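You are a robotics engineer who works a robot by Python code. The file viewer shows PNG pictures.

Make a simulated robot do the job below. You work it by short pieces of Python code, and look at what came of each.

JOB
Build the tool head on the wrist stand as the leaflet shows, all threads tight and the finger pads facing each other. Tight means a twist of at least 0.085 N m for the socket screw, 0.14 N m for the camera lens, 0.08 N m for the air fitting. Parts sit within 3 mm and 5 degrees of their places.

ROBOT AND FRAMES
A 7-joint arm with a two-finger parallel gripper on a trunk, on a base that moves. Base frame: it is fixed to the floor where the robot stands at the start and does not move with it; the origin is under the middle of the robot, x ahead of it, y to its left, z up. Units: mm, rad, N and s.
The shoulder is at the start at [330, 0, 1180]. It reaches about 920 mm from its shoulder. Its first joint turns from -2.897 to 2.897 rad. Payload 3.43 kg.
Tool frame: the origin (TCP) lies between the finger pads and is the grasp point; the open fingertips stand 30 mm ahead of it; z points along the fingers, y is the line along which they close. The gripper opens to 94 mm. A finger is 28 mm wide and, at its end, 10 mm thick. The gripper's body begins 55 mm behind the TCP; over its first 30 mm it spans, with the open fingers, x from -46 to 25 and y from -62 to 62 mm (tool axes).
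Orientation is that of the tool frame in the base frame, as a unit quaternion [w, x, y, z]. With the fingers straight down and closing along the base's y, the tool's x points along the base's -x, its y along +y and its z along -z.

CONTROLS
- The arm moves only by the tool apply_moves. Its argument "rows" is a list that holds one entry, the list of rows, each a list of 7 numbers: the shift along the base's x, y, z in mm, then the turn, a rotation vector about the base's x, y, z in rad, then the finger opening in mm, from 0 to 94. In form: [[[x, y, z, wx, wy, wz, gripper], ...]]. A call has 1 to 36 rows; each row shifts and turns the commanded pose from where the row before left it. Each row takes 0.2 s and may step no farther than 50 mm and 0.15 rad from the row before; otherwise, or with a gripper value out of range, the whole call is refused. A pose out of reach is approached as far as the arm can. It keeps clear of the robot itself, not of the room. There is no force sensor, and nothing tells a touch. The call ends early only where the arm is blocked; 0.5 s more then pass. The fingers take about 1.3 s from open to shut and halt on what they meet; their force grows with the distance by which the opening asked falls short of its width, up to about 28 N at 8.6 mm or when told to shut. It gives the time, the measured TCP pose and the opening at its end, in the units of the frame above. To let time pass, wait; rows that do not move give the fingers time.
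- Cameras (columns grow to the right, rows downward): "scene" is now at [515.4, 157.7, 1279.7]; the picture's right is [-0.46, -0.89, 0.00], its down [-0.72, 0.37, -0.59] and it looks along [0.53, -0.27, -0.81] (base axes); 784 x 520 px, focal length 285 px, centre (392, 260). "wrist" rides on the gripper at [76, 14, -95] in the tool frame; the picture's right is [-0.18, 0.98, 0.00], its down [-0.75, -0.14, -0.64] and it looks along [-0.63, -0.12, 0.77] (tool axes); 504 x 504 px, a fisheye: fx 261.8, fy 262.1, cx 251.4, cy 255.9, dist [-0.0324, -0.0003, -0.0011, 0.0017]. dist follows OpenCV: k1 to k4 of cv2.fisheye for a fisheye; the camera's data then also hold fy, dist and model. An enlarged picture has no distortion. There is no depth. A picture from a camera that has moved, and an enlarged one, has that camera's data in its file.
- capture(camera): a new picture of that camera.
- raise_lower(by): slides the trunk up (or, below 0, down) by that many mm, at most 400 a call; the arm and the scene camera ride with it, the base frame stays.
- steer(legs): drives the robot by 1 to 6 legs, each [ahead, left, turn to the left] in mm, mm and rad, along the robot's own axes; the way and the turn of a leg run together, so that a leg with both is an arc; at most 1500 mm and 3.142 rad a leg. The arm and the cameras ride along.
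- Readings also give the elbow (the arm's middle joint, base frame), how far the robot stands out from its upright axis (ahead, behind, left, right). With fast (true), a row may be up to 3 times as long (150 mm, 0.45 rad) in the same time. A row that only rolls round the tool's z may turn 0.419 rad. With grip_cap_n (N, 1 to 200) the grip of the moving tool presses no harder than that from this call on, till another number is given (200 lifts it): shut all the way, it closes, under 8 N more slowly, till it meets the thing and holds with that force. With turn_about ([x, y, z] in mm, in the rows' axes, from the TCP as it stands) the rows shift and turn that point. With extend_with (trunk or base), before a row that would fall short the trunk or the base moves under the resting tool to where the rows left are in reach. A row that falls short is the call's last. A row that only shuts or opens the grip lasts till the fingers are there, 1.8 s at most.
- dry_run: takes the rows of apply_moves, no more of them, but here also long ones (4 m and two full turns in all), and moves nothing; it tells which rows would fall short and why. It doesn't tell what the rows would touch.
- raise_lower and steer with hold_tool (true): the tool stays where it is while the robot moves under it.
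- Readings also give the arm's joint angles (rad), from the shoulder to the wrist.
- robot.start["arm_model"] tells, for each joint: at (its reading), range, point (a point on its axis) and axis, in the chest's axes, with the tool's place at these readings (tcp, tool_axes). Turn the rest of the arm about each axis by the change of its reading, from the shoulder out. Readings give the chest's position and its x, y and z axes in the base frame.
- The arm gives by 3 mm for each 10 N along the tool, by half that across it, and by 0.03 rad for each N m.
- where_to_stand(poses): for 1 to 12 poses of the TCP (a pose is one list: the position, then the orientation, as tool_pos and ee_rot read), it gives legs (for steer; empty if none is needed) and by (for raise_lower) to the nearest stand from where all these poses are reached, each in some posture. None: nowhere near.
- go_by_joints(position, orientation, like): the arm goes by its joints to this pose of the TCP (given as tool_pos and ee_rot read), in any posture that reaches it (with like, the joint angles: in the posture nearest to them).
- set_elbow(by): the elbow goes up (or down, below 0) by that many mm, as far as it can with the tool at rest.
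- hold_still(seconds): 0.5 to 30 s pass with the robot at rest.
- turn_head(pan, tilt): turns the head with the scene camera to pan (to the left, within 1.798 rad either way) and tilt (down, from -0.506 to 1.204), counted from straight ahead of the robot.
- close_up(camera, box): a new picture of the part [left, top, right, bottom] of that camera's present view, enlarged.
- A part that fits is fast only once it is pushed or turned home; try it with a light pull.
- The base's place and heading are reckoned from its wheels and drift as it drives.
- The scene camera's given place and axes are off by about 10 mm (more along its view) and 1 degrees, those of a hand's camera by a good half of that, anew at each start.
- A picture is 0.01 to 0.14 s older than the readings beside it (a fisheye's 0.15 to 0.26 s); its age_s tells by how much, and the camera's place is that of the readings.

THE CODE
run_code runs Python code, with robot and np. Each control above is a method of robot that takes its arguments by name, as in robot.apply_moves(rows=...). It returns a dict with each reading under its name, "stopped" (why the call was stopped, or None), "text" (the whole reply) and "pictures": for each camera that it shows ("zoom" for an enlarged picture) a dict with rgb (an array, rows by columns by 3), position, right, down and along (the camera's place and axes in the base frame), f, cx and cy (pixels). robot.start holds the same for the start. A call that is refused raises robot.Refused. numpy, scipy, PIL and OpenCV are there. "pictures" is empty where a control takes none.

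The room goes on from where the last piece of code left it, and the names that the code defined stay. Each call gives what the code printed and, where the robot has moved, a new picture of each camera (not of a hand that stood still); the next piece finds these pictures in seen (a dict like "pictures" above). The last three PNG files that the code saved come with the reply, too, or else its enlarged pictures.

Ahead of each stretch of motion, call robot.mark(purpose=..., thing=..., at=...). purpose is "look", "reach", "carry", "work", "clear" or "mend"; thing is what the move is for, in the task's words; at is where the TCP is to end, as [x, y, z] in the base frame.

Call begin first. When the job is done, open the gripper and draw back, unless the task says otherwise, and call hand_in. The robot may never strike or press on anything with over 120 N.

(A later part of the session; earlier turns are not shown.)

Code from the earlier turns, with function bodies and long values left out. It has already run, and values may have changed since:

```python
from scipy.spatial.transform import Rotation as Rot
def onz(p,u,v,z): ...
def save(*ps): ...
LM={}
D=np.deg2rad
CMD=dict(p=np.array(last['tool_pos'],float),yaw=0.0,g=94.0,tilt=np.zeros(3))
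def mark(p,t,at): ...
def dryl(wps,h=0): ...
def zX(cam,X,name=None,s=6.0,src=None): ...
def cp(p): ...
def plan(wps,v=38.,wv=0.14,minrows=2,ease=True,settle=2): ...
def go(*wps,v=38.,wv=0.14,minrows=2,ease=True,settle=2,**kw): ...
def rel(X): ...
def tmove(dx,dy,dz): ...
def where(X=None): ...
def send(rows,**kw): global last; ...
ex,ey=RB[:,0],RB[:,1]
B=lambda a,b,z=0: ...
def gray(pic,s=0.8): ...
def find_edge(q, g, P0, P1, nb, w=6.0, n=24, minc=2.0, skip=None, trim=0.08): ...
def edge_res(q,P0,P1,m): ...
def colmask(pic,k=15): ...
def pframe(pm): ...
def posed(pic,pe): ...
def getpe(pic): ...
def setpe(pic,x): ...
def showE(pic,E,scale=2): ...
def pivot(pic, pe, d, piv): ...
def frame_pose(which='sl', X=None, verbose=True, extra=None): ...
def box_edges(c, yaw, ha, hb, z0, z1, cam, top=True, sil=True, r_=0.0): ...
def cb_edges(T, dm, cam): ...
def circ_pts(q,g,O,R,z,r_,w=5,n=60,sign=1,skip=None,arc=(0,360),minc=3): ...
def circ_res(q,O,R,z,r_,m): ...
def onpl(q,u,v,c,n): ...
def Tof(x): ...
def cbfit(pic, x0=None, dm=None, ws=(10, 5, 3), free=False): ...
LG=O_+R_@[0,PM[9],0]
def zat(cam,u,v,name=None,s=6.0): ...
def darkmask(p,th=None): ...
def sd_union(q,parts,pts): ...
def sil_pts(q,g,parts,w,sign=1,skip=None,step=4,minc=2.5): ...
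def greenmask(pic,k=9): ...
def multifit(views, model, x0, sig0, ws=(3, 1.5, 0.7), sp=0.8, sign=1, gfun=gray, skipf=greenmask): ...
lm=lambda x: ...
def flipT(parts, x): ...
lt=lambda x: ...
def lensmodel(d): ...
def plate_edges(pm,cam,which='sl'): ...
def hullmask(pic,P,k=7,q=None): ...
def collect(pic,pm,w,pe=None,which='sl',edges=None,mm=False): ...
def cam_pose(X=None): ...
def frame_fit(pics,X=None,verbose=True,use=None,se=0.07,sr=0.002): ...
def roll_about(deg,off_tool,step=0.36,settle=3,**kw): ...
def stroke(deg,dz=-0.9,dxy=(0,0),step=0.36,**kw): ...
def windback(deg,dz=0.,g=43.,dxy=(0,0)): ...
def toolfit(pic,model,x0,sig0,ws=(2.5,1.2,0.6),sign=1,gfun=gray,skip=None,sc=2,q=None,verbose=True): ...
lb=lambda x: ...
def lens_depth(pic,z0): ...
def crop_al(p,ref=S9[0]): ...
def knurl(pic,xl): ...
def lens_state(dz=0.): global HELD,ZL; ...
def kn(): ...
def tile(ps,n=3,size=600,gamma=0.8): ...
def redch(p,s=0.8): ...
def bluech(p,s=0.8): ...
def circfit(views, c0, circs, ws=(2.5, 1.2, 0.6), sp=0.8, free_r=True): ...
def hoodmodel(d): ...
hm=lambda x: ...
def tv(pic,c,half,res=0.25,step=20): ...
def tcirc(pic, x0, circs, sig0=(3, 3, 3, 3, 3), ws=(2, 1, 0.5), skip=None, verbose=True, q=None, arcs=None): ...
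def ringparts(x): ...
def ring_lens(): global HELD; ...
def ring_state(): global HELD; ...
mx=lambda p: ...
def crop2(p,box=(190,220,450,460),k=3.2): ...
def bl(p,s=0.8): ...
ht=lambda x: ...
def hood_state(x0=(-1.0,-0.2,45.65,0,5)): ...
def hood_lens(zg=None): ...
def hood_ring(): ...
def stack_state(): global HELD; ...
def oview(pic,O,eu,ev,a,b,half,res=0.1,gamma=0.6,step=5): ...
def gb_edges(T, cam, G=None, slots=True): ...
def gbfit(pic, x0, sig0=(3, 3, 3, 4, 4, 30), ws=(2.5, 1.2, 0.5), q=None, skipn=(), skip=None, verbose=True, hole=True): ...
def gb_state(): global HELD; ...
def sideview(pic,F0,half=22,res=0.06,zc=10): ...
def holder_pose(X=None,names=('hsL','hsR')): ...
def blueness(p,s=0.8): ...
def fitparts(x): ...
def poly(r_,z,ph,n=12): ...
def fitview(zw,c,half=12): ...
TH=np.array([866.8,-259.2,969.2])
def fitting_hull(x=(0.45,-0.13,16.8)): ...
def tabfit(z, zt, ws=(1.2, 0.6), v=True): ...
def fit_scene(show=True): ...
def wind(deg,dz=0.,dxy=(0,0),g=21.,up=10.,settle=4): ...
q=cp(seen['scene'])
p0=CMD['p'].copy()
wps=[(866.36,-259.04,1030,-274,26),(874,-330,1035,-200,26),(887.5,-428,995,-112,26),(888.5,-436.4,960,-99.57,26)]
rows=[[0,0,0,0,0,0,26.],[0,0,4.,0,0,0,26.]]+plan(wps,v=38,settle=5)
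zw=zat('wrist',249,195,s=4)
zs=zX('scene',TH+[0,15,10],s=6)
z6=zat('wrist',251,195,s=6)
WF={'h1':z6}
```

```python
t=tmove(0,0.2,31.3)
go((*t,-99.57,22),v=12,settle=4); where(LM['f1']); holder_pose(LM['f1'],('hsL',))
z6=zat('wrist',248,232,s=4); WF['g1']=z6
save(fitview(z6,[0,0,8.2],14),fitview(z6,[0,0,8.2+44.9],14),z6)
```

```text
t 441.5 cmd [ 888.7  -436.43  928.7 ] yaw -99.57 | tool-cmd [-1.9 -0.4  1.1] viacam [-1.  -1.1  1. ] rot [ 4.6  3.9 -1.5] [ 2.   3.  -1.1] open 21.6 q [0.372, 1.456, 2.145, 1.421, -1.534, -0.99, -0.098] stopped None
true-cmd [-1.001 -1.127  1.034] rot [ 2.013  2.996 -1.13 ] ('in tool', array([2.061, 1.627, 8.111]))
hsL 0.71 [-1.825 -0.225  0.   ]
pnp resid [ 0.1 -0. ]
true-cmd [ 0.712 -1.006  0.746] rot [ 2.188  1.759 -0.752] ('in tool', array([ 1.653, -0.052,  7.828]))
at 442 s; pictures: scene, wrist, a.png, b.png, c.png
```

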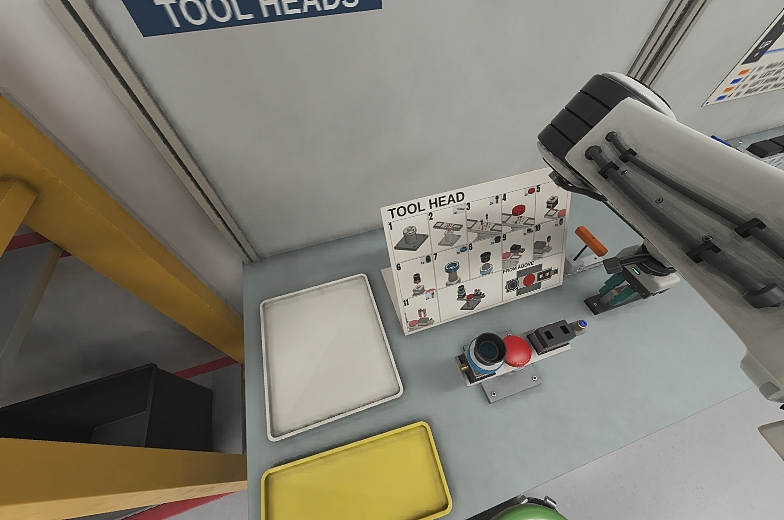

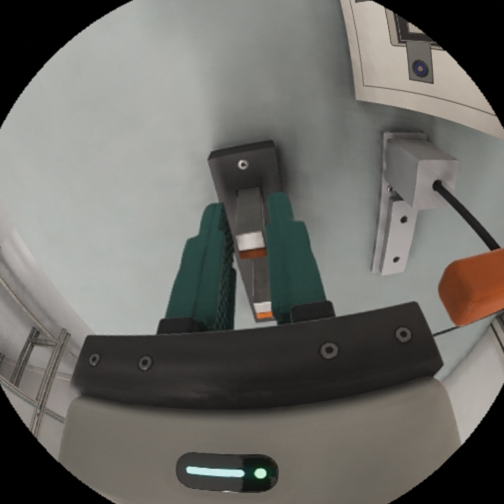

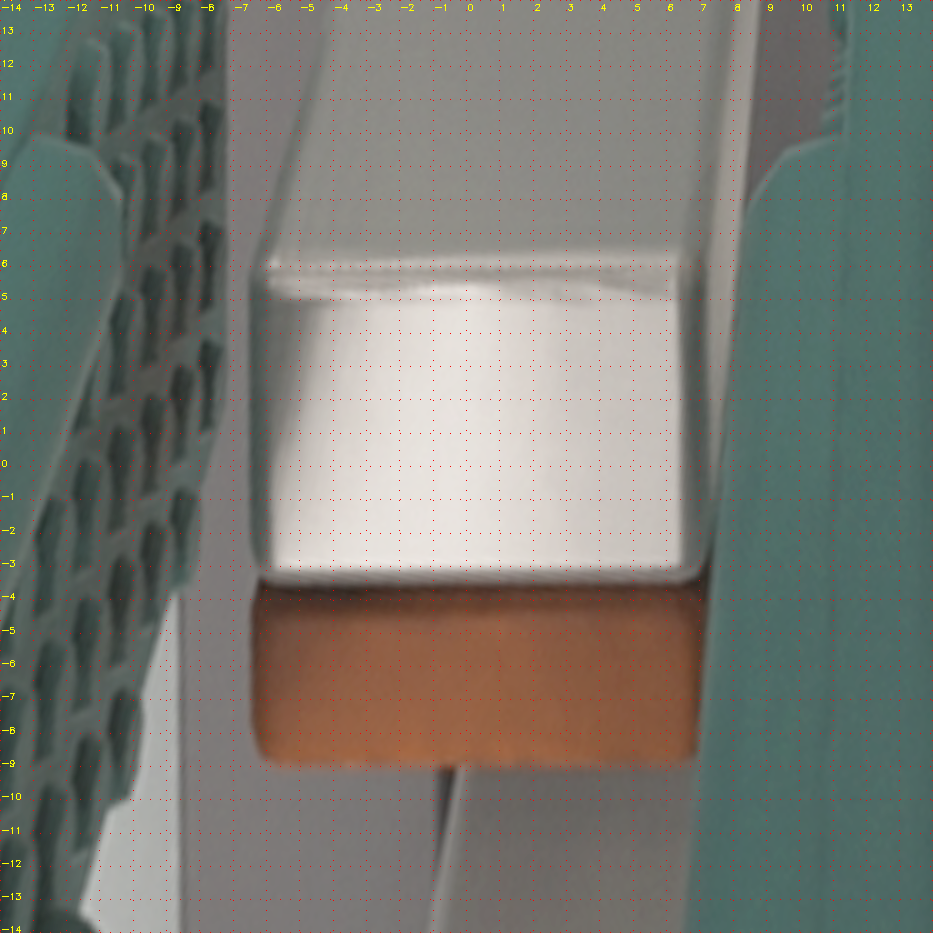

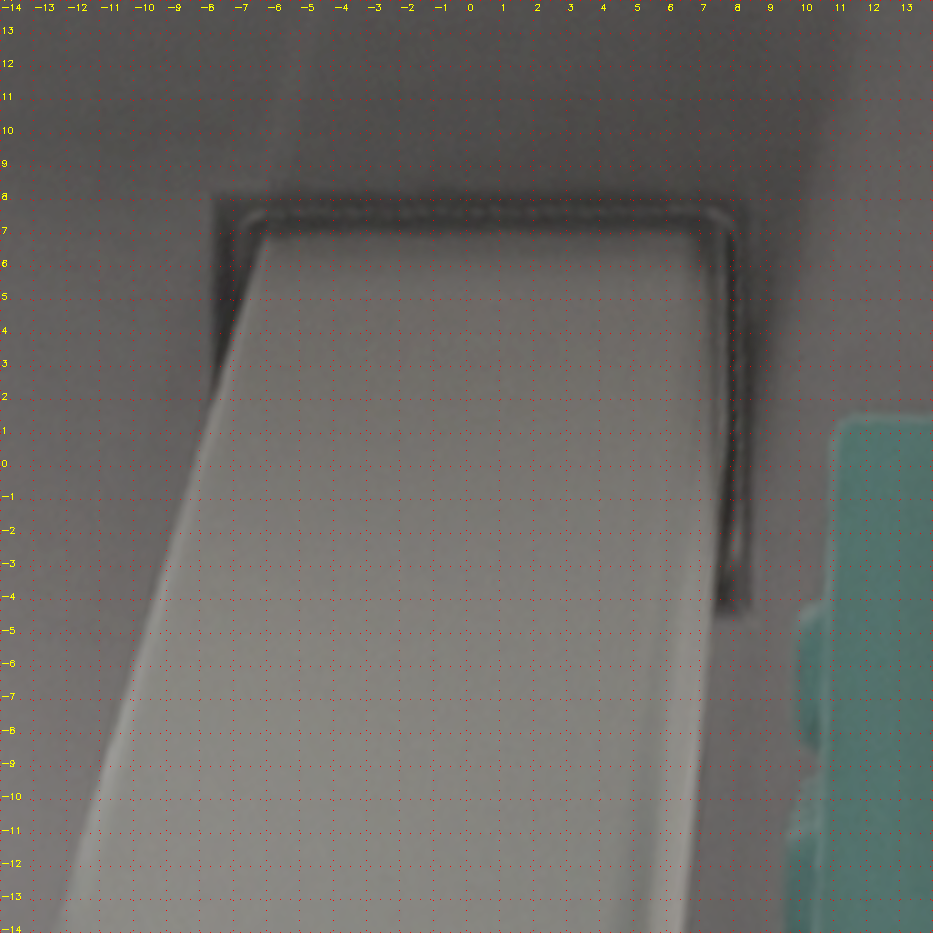

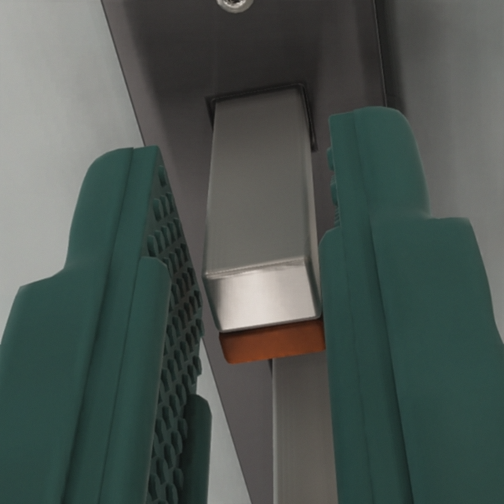

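```python
t=tmove(0,0.25,0); d=t-CMD['p']
send([[float(d[0]),float(d[1]),0,0,0,0,22.],[0,0,0,0,0,0,0.],[0,0,0,0,0,0,0.]]); where(LM['f1'])
z6=zat('wrist',248,222,s=4); WF['c1']=z6
save(fitview(z6,[0,0,8.2],14),fitview(z6,[0,0,8.2+44.9],14))
```

```text
t 442.8 cmd [ 888.94 -436.47  928.7 ] yaw -99.57 | tool-cmd [-1.9 -0.4  0.8] viacam [-1.  -1.2  0.8] rot [ 4.6  3.9 -1.5] [ 1.9  3.  -1.1] open 13.2 q [0.372, 1.456, 2.145, 1.419, -1.534, -0.99, -0.098] stopped None
true-cmd [-1.048 -1.192  0.84 ] rot [ 1.945  3.007 -1.119] ('in tool', array([2.134, 1.411, 7.917]))
at 443 s; pictures: scene, wrist, a.png, b.png
```

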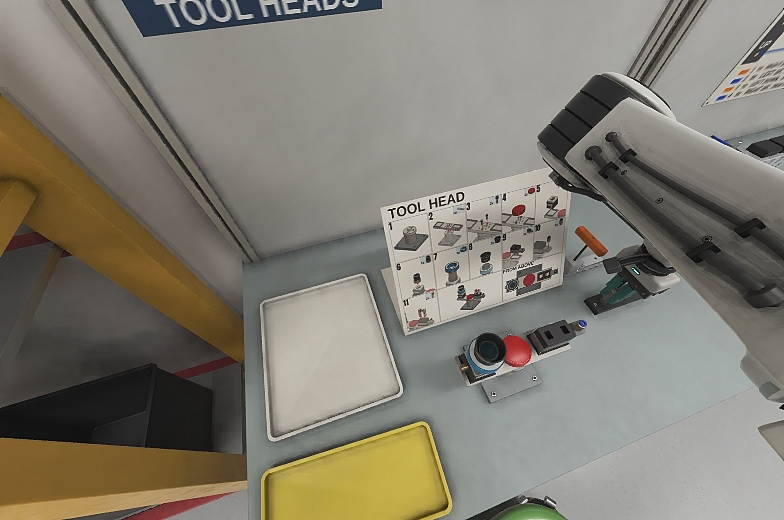

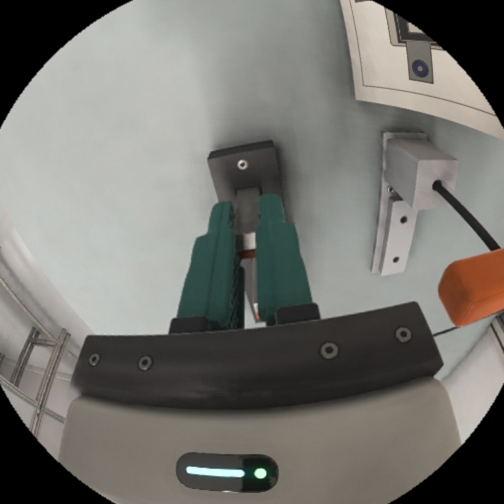

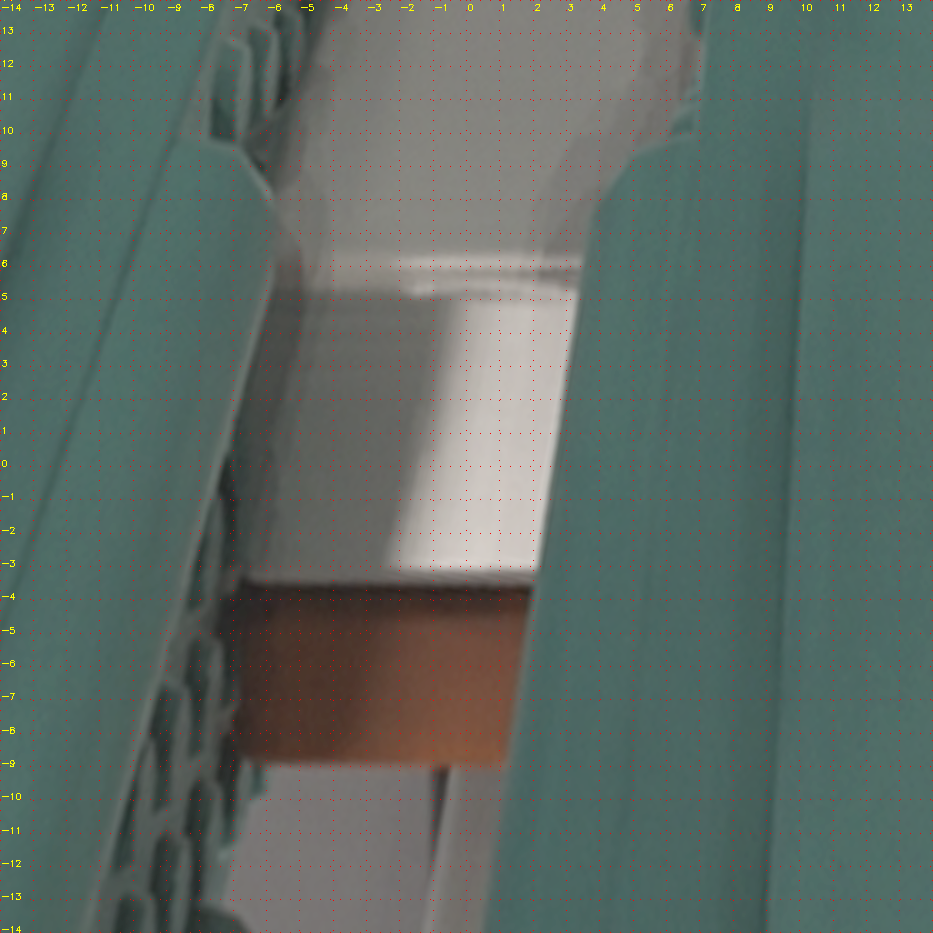

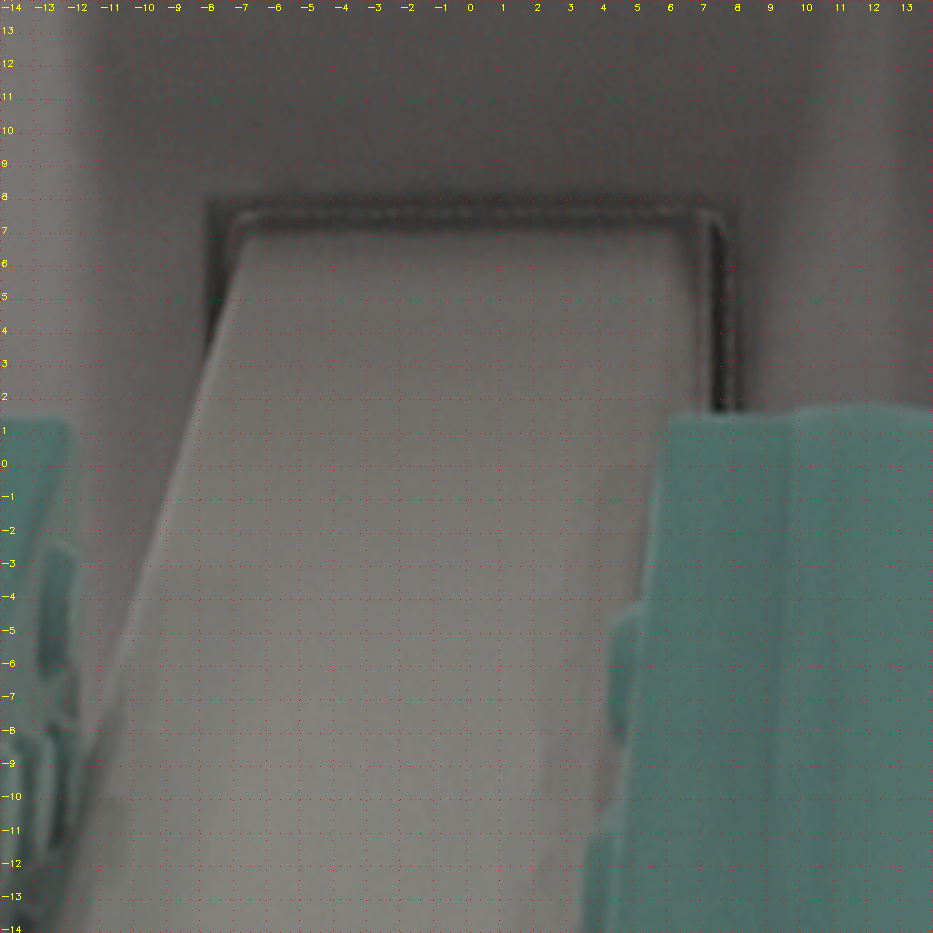

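```python
SI=LG+17*ey+[0,0,42]; SO=LG-17*ey+[0,0,42]; print(SI,SO)
p0=CMD['p'].copy(); CMD['p']=p0+[0,0,7]
tg=SI[:2]-ey[:2]*1.8-[0.9,0.5]
wps=[(p0[0],p0[1],962,-99.57,0),(886.5,-385,1050,-99.57,0),(881.5,-280,1082,-99.57,0),(tg[0],tg[1],1066,-99.57,0)]
rows=[[0,0,2.,0,0,0,0.],[0,0,5.,0,0,0,0.]]+plan(wps,v=32,settle=6); CMD['p']=p0
print(dryl([w[:4] for w in wps]+[(tg[0],tg[1],1025,-99.57)]))
print(np.round(np.cumsum(np.array(rows)[:,:3],0)+p0,1)[:20])
mark('carry','finger',(878.7,-189,1036))
send(rows); where(SI)
zw=zat('wrist',246,185,s=4); WF['i1']=zw; zs=zX('scene',SI+[0,0,20],s=6)
save(zw,zs)
```

```text
[ 878.873 -187.248  989.2  ] [ 873.379 -220.801  989.2  ]
(5, 'every row is in reach')
[[ 888.9 -436.5  930.7]
 [ 888.9 -436.5  935.7]
 [ 888.9 -436.5  946.2]
 [ 888.9 -436.1  968.6]
 [ 888.5 -427.5  997.1]
 [ 887.8 -412.1 1022.7]
 [ 886.8 -392.  1044.7]
 [ 885.6 -366.6 1060.3]
 [ 884.3 -338.8 1071.4]
 [ 882.9 -309.9 1078.9]
 [ 881.5 -280.2 1082. ]
 [ 880.2 -250.4 1080.5]
 [ 879.  -220.9 1075.6]
 [ 878.1 -199.4 1069.6]
 [ 877.7 -189.5 1066. ]
 [ 877.7 -189.5 1066. ]
 [ 877.7 -189.5 1066. ]
 [ 877.7 -189.5 1066. ]
 [ 877.7 -189.5 1066. ]
 [ 877.7 -189.5 1066. ]]
t 447.1 cmd [ 877.68 -189.52 1066.  ] yaw -99.57 | tool-cmd [-0.3  0.8  0.8] viacam [1.6 0.3 1. ] rot [ 4.6  3.9 -1.5] [ 1.8  3.2 -0.6] open 13.2 q [-0.251, 1.841, 2.133, 2.288, -1.41, -0.976, -0.269] stopped None
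true-cmd [1.632 0.329 0.956] rot [ 1.781  3.164 -0.647] ('in tool', array([ 1.751, -0.495, 77.76 ]))
at 447 s; pictures: scene, wrist, a.png, b.png
```

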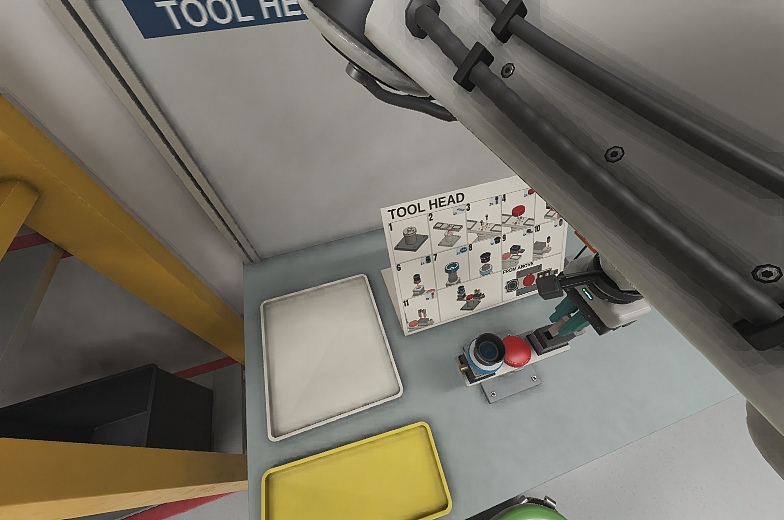

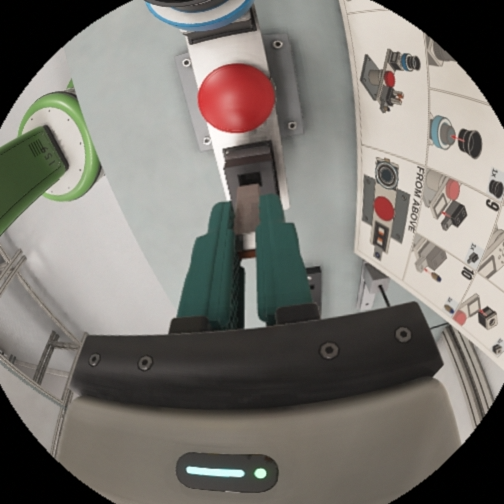

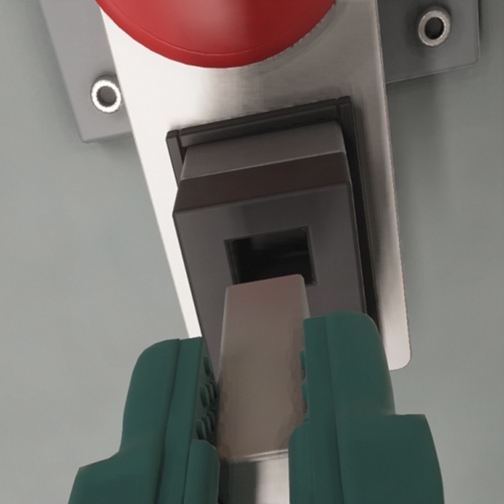

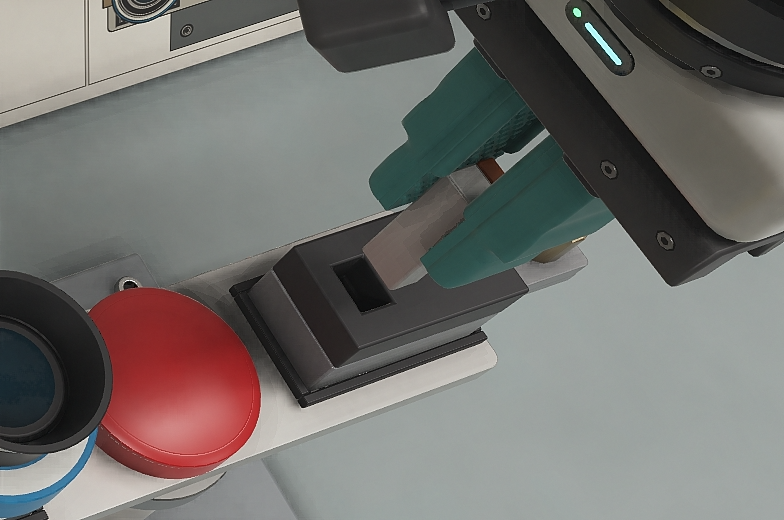

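```python
z3=zat('wrist',246,175,s=3.5)
def barhull(x=1.8,zb=64): return np.array([[x+a*5.3,b*7.3,z] for a in(-1,1) for b in (-1,1) for z in (8,zb)])
HELD=[barhull()]
ims=frame_fit([(z3,'l',None)],X=SI)
xg,im=gbfit(z3,[*LG,0,0,D(-99.57)*1000],sig0=(2,2,0.3,1,1,8),ws=(1.2,0.6),q=cp(z3),hole=False,skipn=('tabE','tab+1','tab-1','top0'),skip=greenmask(z3,11)|hullmask(z3,HELD))
Rb=Rot.from_rotvec(xg[3:6]/1000).as_matrix(); h=xg[:3]+Rb@[-17,0,42]; print(h,rel(h))
z6=zat('wrist',248,185,s=6)
save(im,fitview(z6,[0,0,rel(h)[2]],14),fitview(z6,[0,0,62],14))
```

```text
[('l', 0, 17, -0.18), ('l', 2, 30, 0.2), ('l', 4, 22, 0.24), ('l', 6, 30, -0.09)]
true-cmd [1.257 0.638 0.27 ] rot [ 1.894  3.179 -0.38 ] ('in tool', array([ 1.502, -0.072, 77.073]))
body [  876.876  -204.744   946.986    -0.319    -0.134 -1721.966] [('mid2', 12, 0.32), ('bot2', 18, -0.18), ('ver2', 30, 0.05), ('top3', 11, -0.15), ('ver3', 30, -0.01)]
[ 879.442 -187.926  988.981] [ 0.927  0.602 77.288]
at 447 s; pictures: a.png, b.png, c.png
```

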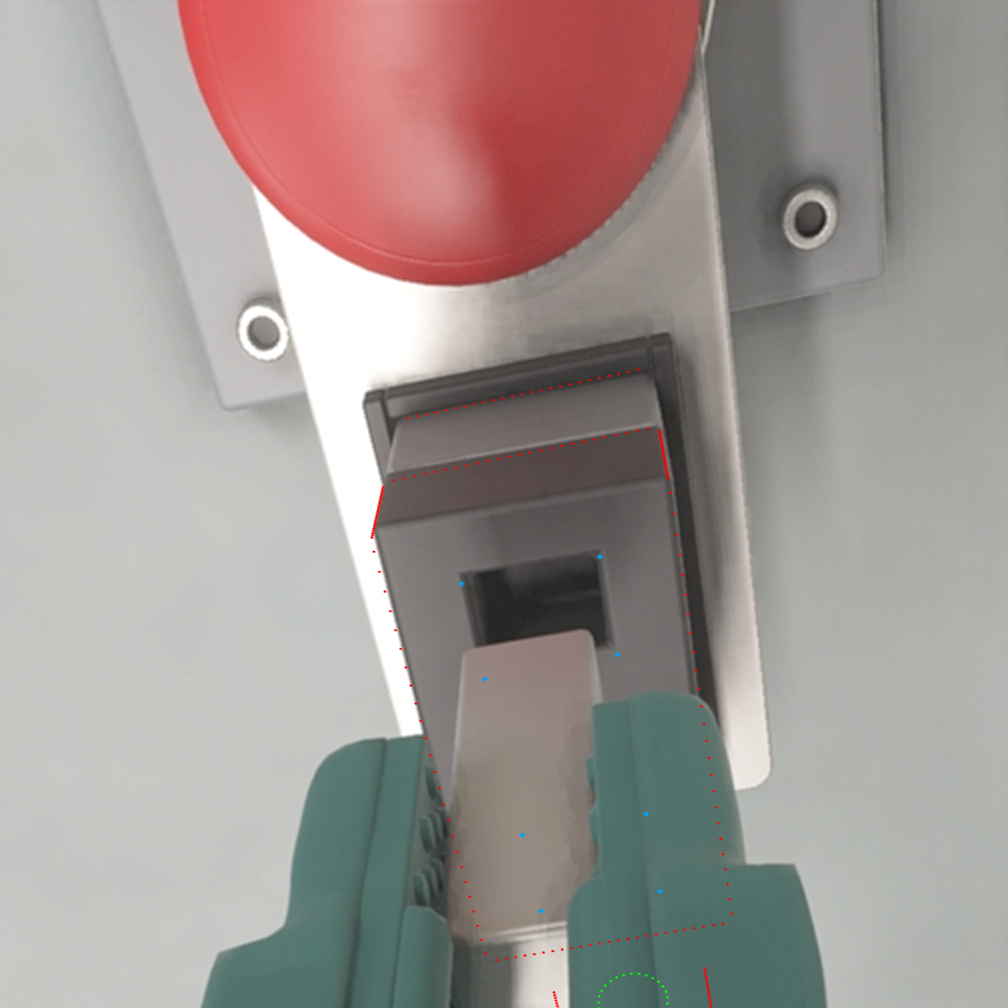

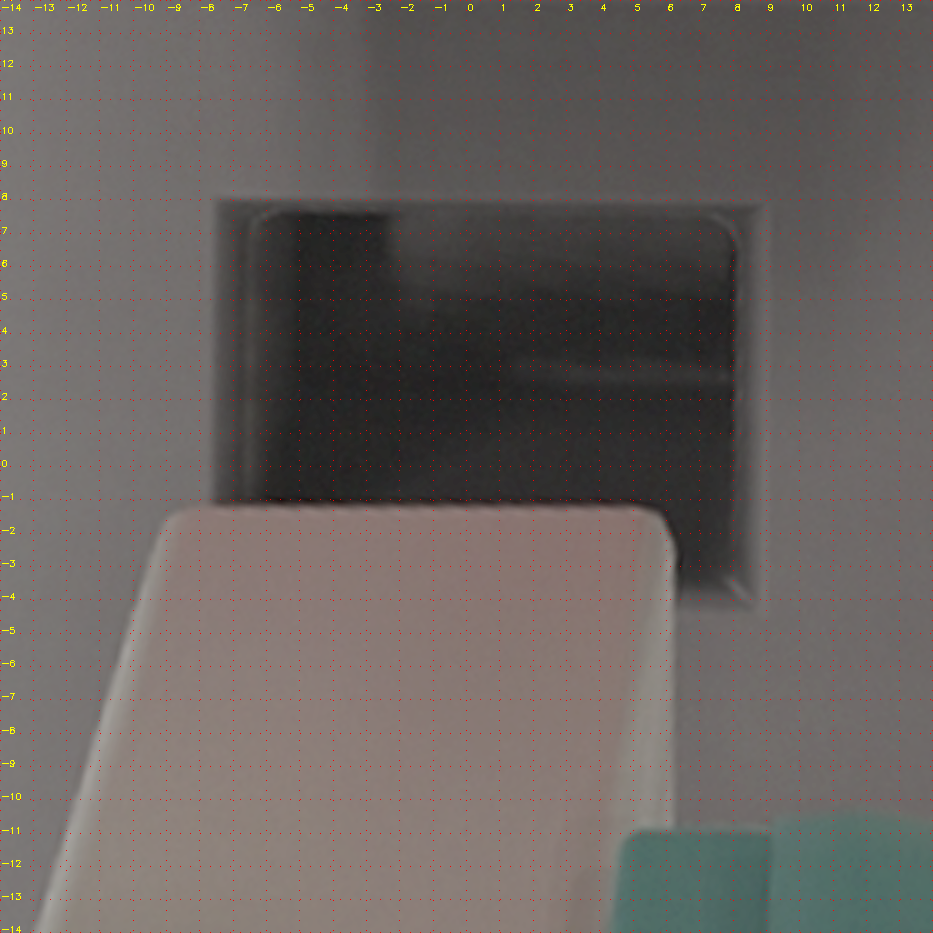

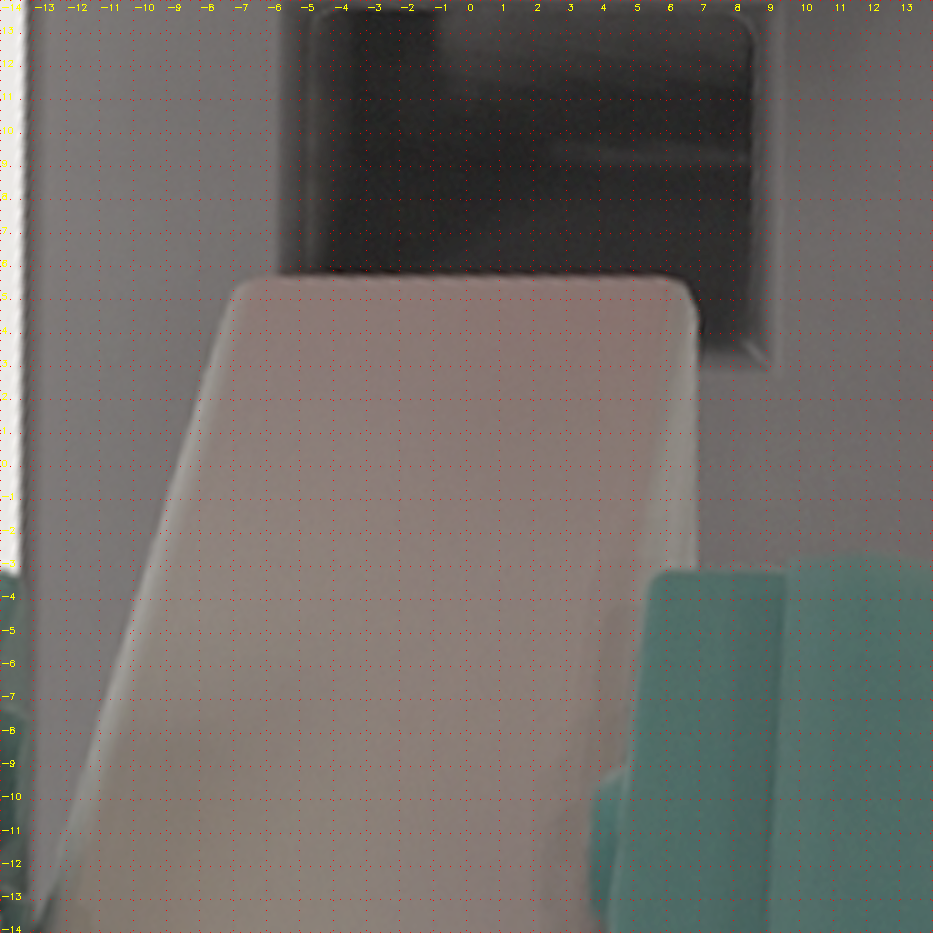

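```python
def rbox(hx,hy,z0,z1,r=0.7,c=(0,0)):
    P=[]
    S=[np.array([np.cos(a)*np.cos(e),np.sin(a)*np.cos(e),np.sin(e)]) for a in np.linspace(0,np.pi/2,4) for e in np.linspace(0,np.pi/2,4)]
    for sx in(-1,1):
        for sy in (-1,1):
            for sz,z in((-1,z0+r),(1,z1-r)):
                P+=[[c[0]+sx*(hx-r+r*s[0]),c[1]+sy*(hy-r+r*s[1]),z+sz*r*s[2]] for s in S]
    return np.array(P)
Rbench=np.array([ex,ey,[0,0,1.]]).T
def scene_rel(name,X,zoomX=None):
    zs=zX('scene',X+[0,0,15] if zoomX is None else zoomX,s=6); return zs
zs=zX('scene',SI+[0,0,15],s=6); q=cp(zs)
a=oview(zs,SI,ex,ey,0,0,16,0.04,0.6,2)
b=oview(zs,SI+[0,0,17.2],ex,ey,0,0,16,0.04,0.6,2)
save(a,b)
```

```text
at 447 s; pictures: a.png, b.png
```

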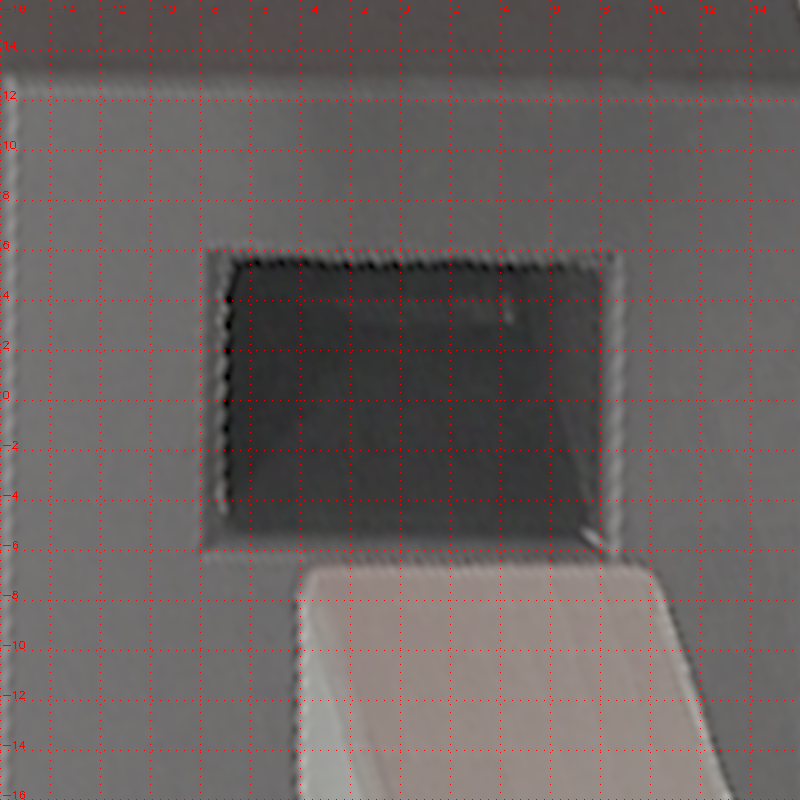

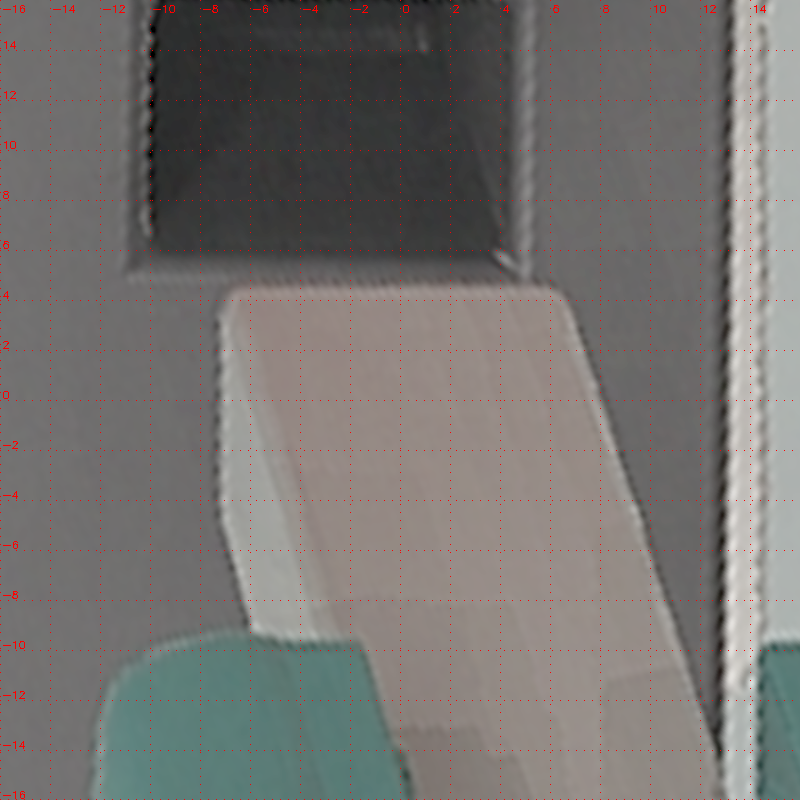

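```python
t=tmove(0,0.7,15.2)
go((*t,-99.57,0),v=6,settle=5); where(SI)
z6=zat('wrist',248,190,s=6); zs=zX('scene',SI+[0,0,5],s=6)
save(fitview(z6,[0,0,62],14),oview(zs,SI,ex,ey,0,0,16,0.04,0.6,2))
```

```text
t 449.2 cmd [ 878.37 -189.64 1050.8 ] yaw -99.57 | tool-cmd [-1.   0.   0.5] viacam [0.7 0.1 1.5] rot [ 4.6  3.9 -1.5] [ 1.2  2.  -0.4] open 13.2 q [-0.236, 1.82, 2.162, 2.271, -1.379, -0.962, -0.281] stopped None
true-cmd [0.669 0.084 1.467] rot [ 1.207  2.026 -0.387] ('in tool', array([ 2.195, -0.412, 63.07 ]))
at 449 s; pictures: scene, wrist, a.png, b.png
```

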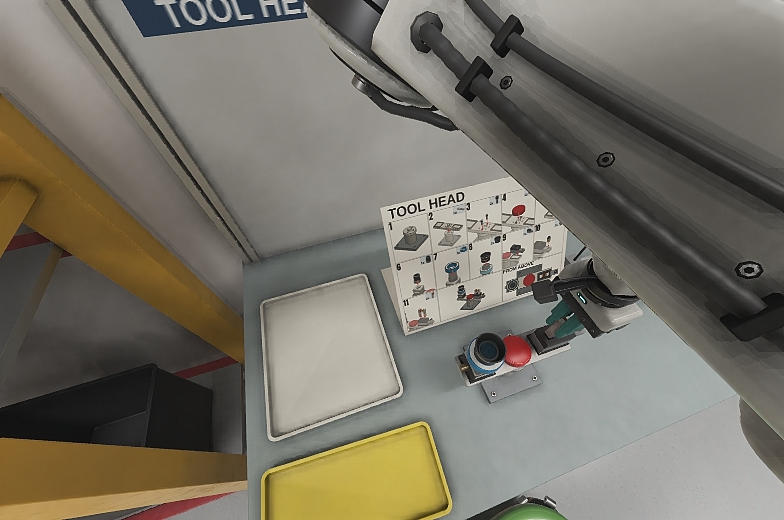

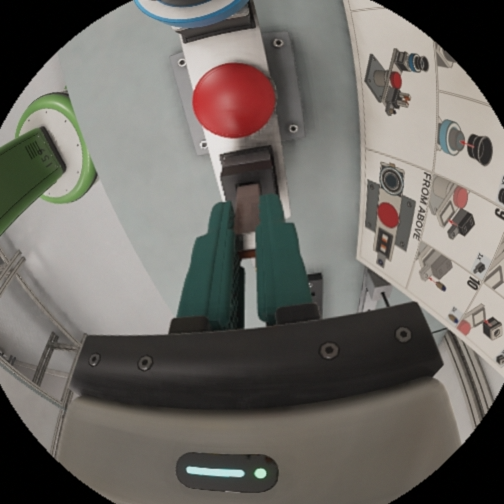

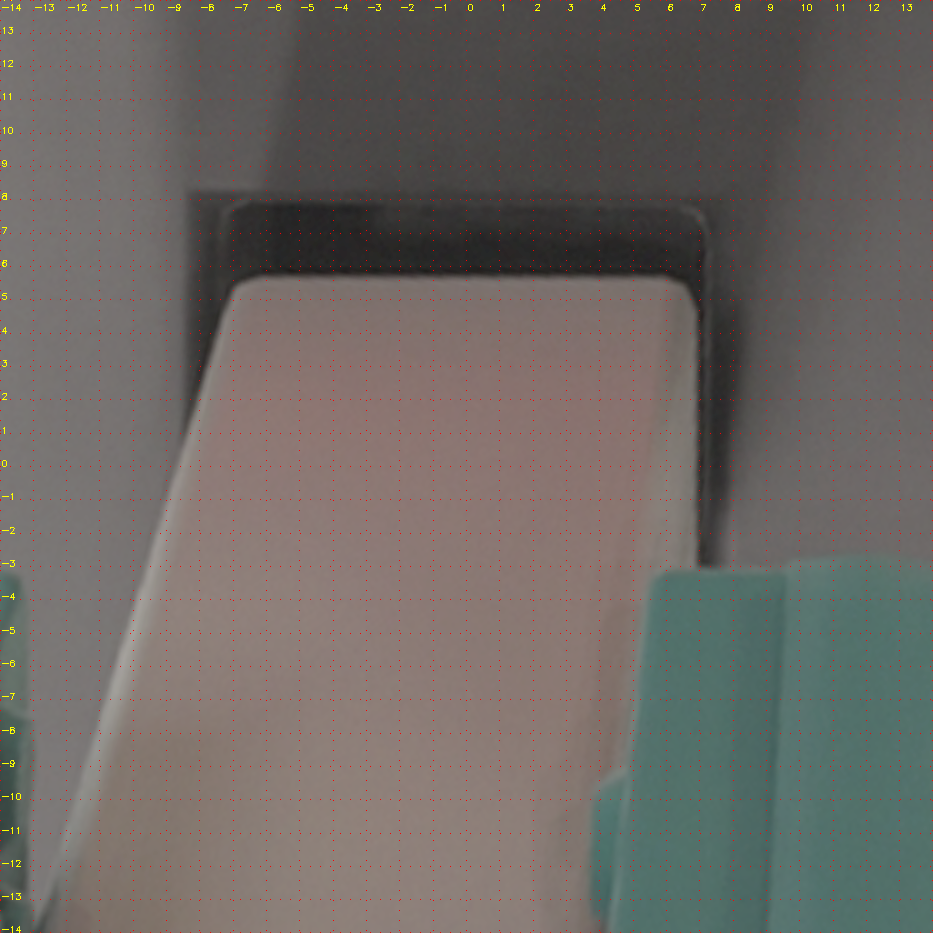

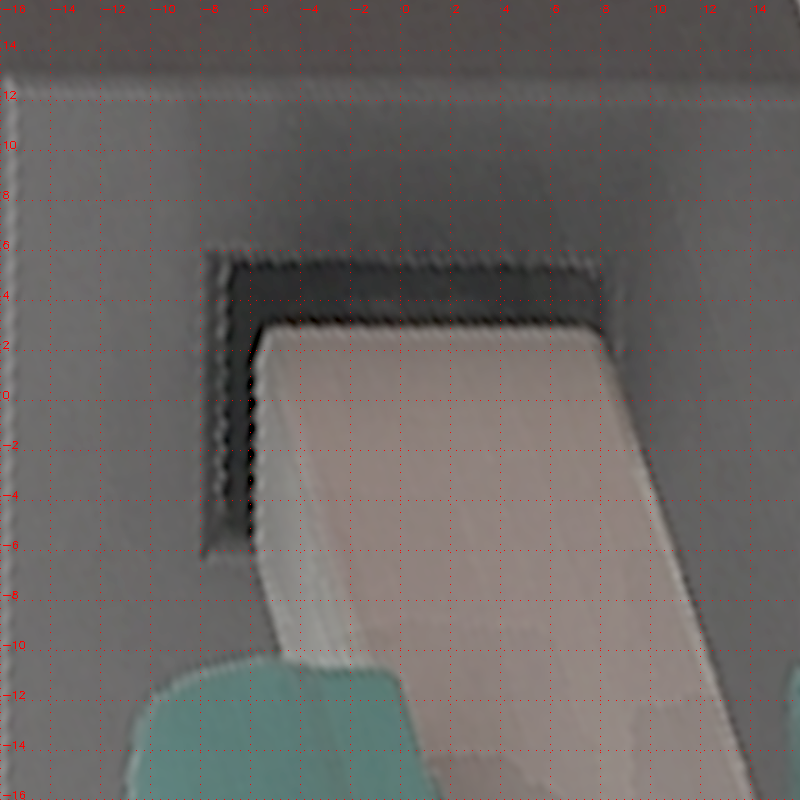

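```python
t=tmove(0,-0.1,17.0)
go((*t,-99.57,0),v=3,settle=3); where(SI)
z3=zat('wrist',246,175,s=3.5)
HELD=[barhull(zb=60)]
ims=frame_fit([(z3,'l',None)],X=SI)
z6=zat('wrist',248,205,s=5); zs=zX('scene',SI+[0,0,5],s=6)
save(fitview(z6,[0,0,rel(SI)[2]],14),fitview(zat('wrist',248,240,s=6),[0,0,8.2],14),zs)
```

```text
t 451.5 cmd [ 878.27 -189.62 1033.8 ] yaw -99.57 | tool-cmd [-0.6  0.8  3.4] viacam [-0.1  0.9  2.6] rot [ 3.1  2.6 -1.5] [ 1.4  0.5 -1.9] open 13.2 q [-0.225, 1.782, 2.189, 2.257, -1.332, -0.965, -0.298] stopped None
true-cmd [-0.096  0.929  2.609] rot [ 1.428  0.478 -1.919] ('in tool', array([ 1.48 ,  0.476, 47.211]))
[('l', 2, 30, 0.37), ('l', 4, 15, -0.01), ('l', 5, 7, 0.07), ('l', 6, 30, -0.04)]
true-cmd [0.594 1.305 2.683] rot [ 1.517  0.185 -1.92 ] ('in tool', array([ 0.987, -0.155, 47.285]))
at 452 s; pictures: scene, wrist, a.png, b.png, c.png
```

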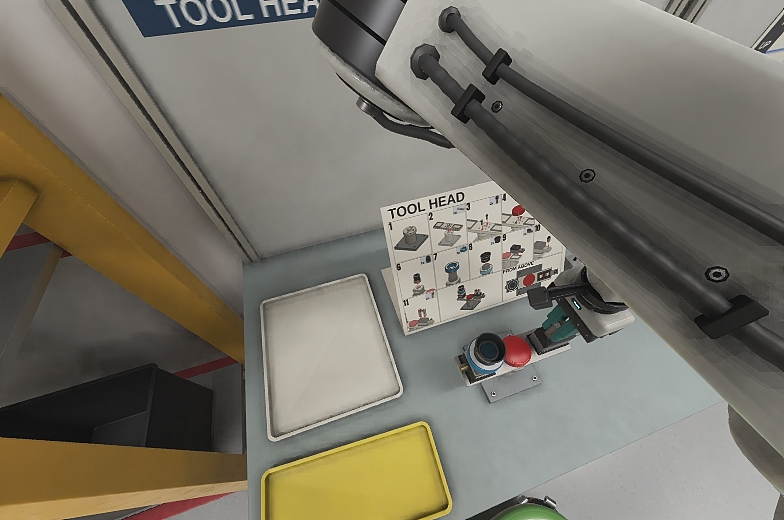

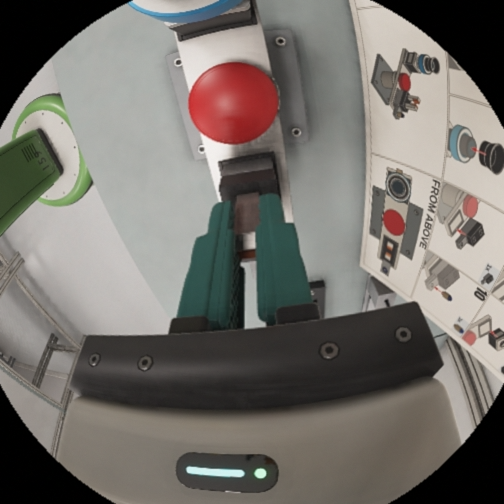

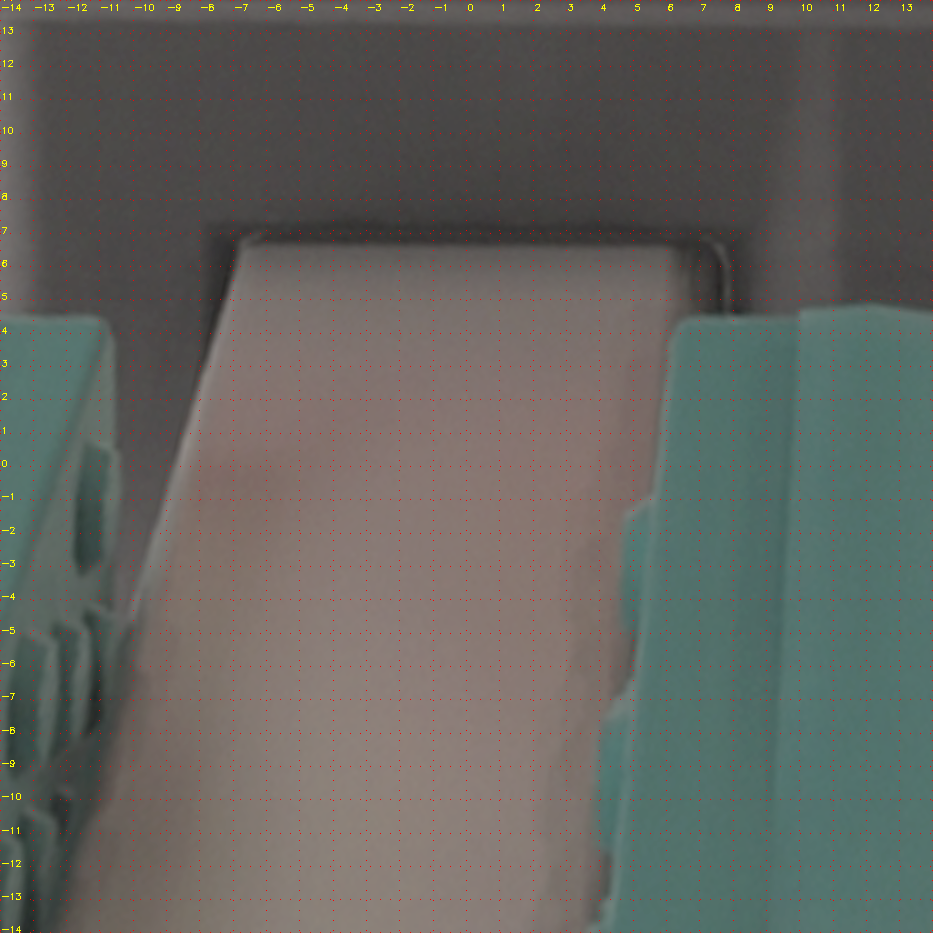

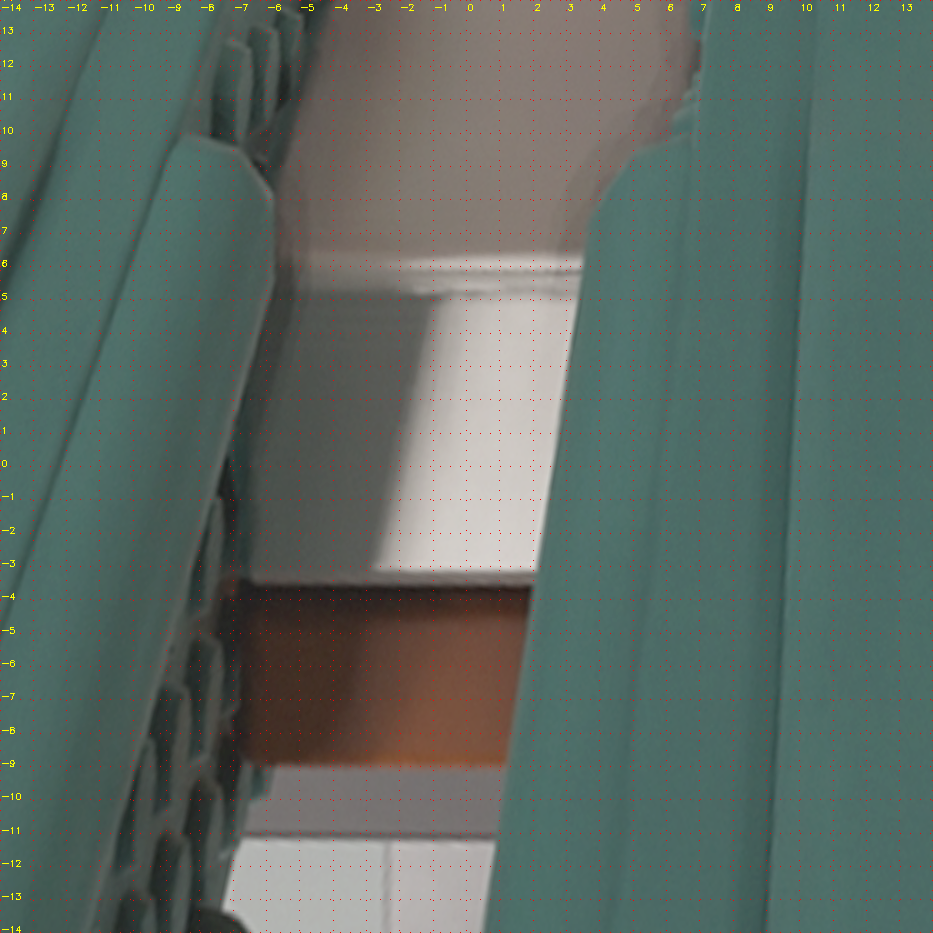

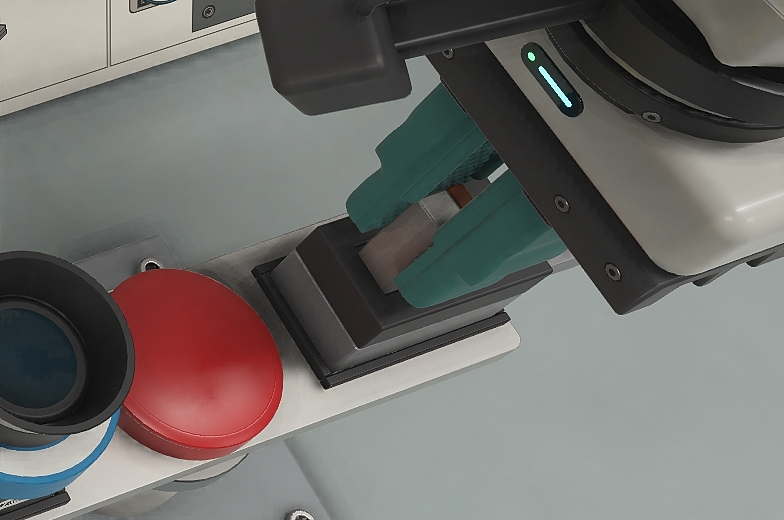

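```python
mark('work','finger',(878.7,-189,1034.5))
t=tmove(-0.3,0.0,5.0)
go((*t,-99.57,0),v=1.7,settle=3); where(SI)
z3=zat('wrist',246,175,s=3.5)
ims=frame_fit([(z3,'l',None)],X=SI)
z6=zat('wrist',248,205,s=5); zs=zX('scene',SI+[0,0,5],s=6)
save(fitview(z6,[0,0,47.285],14),fitview(zat('wrist',248,240,s=6),[0,0,8.2],14),zs)
```

```text
t 453.2 cmd [ 878.22 -189.92 1028.8 ] yaw -99.57 | tool-cmd [-0.6  1.   8.2] viacam [-0.2  1.1  7.5] rot [ 5.6 -0.5 -4.3] [ 3.3 -0.9 -2.4] open 13.2 q [-0.223, 1.78, 2.189, 2.255, -1.332, -0.969, -0.298] stopped None
true-cmd [-0.152  1.112  7.541] rot [ 3.254 -0.875 -2.396] ('in tool', array([ 1.515,  0.512, 47.147]))
[('l', 2, 30, 0.35), ('l', 4, 15, -0.02), ('l', 5, 7, 0.07), ('l', 6, 30, -0.05)]
true-cmd [0.541 1.449 7.572] rot [ 3.331 -1.177 -2.419] ('in tool', array([ 1.059, -0.128, 47.176]))
at 453 s; pictures: scene, wrist, a.png, b.png, c.png
```

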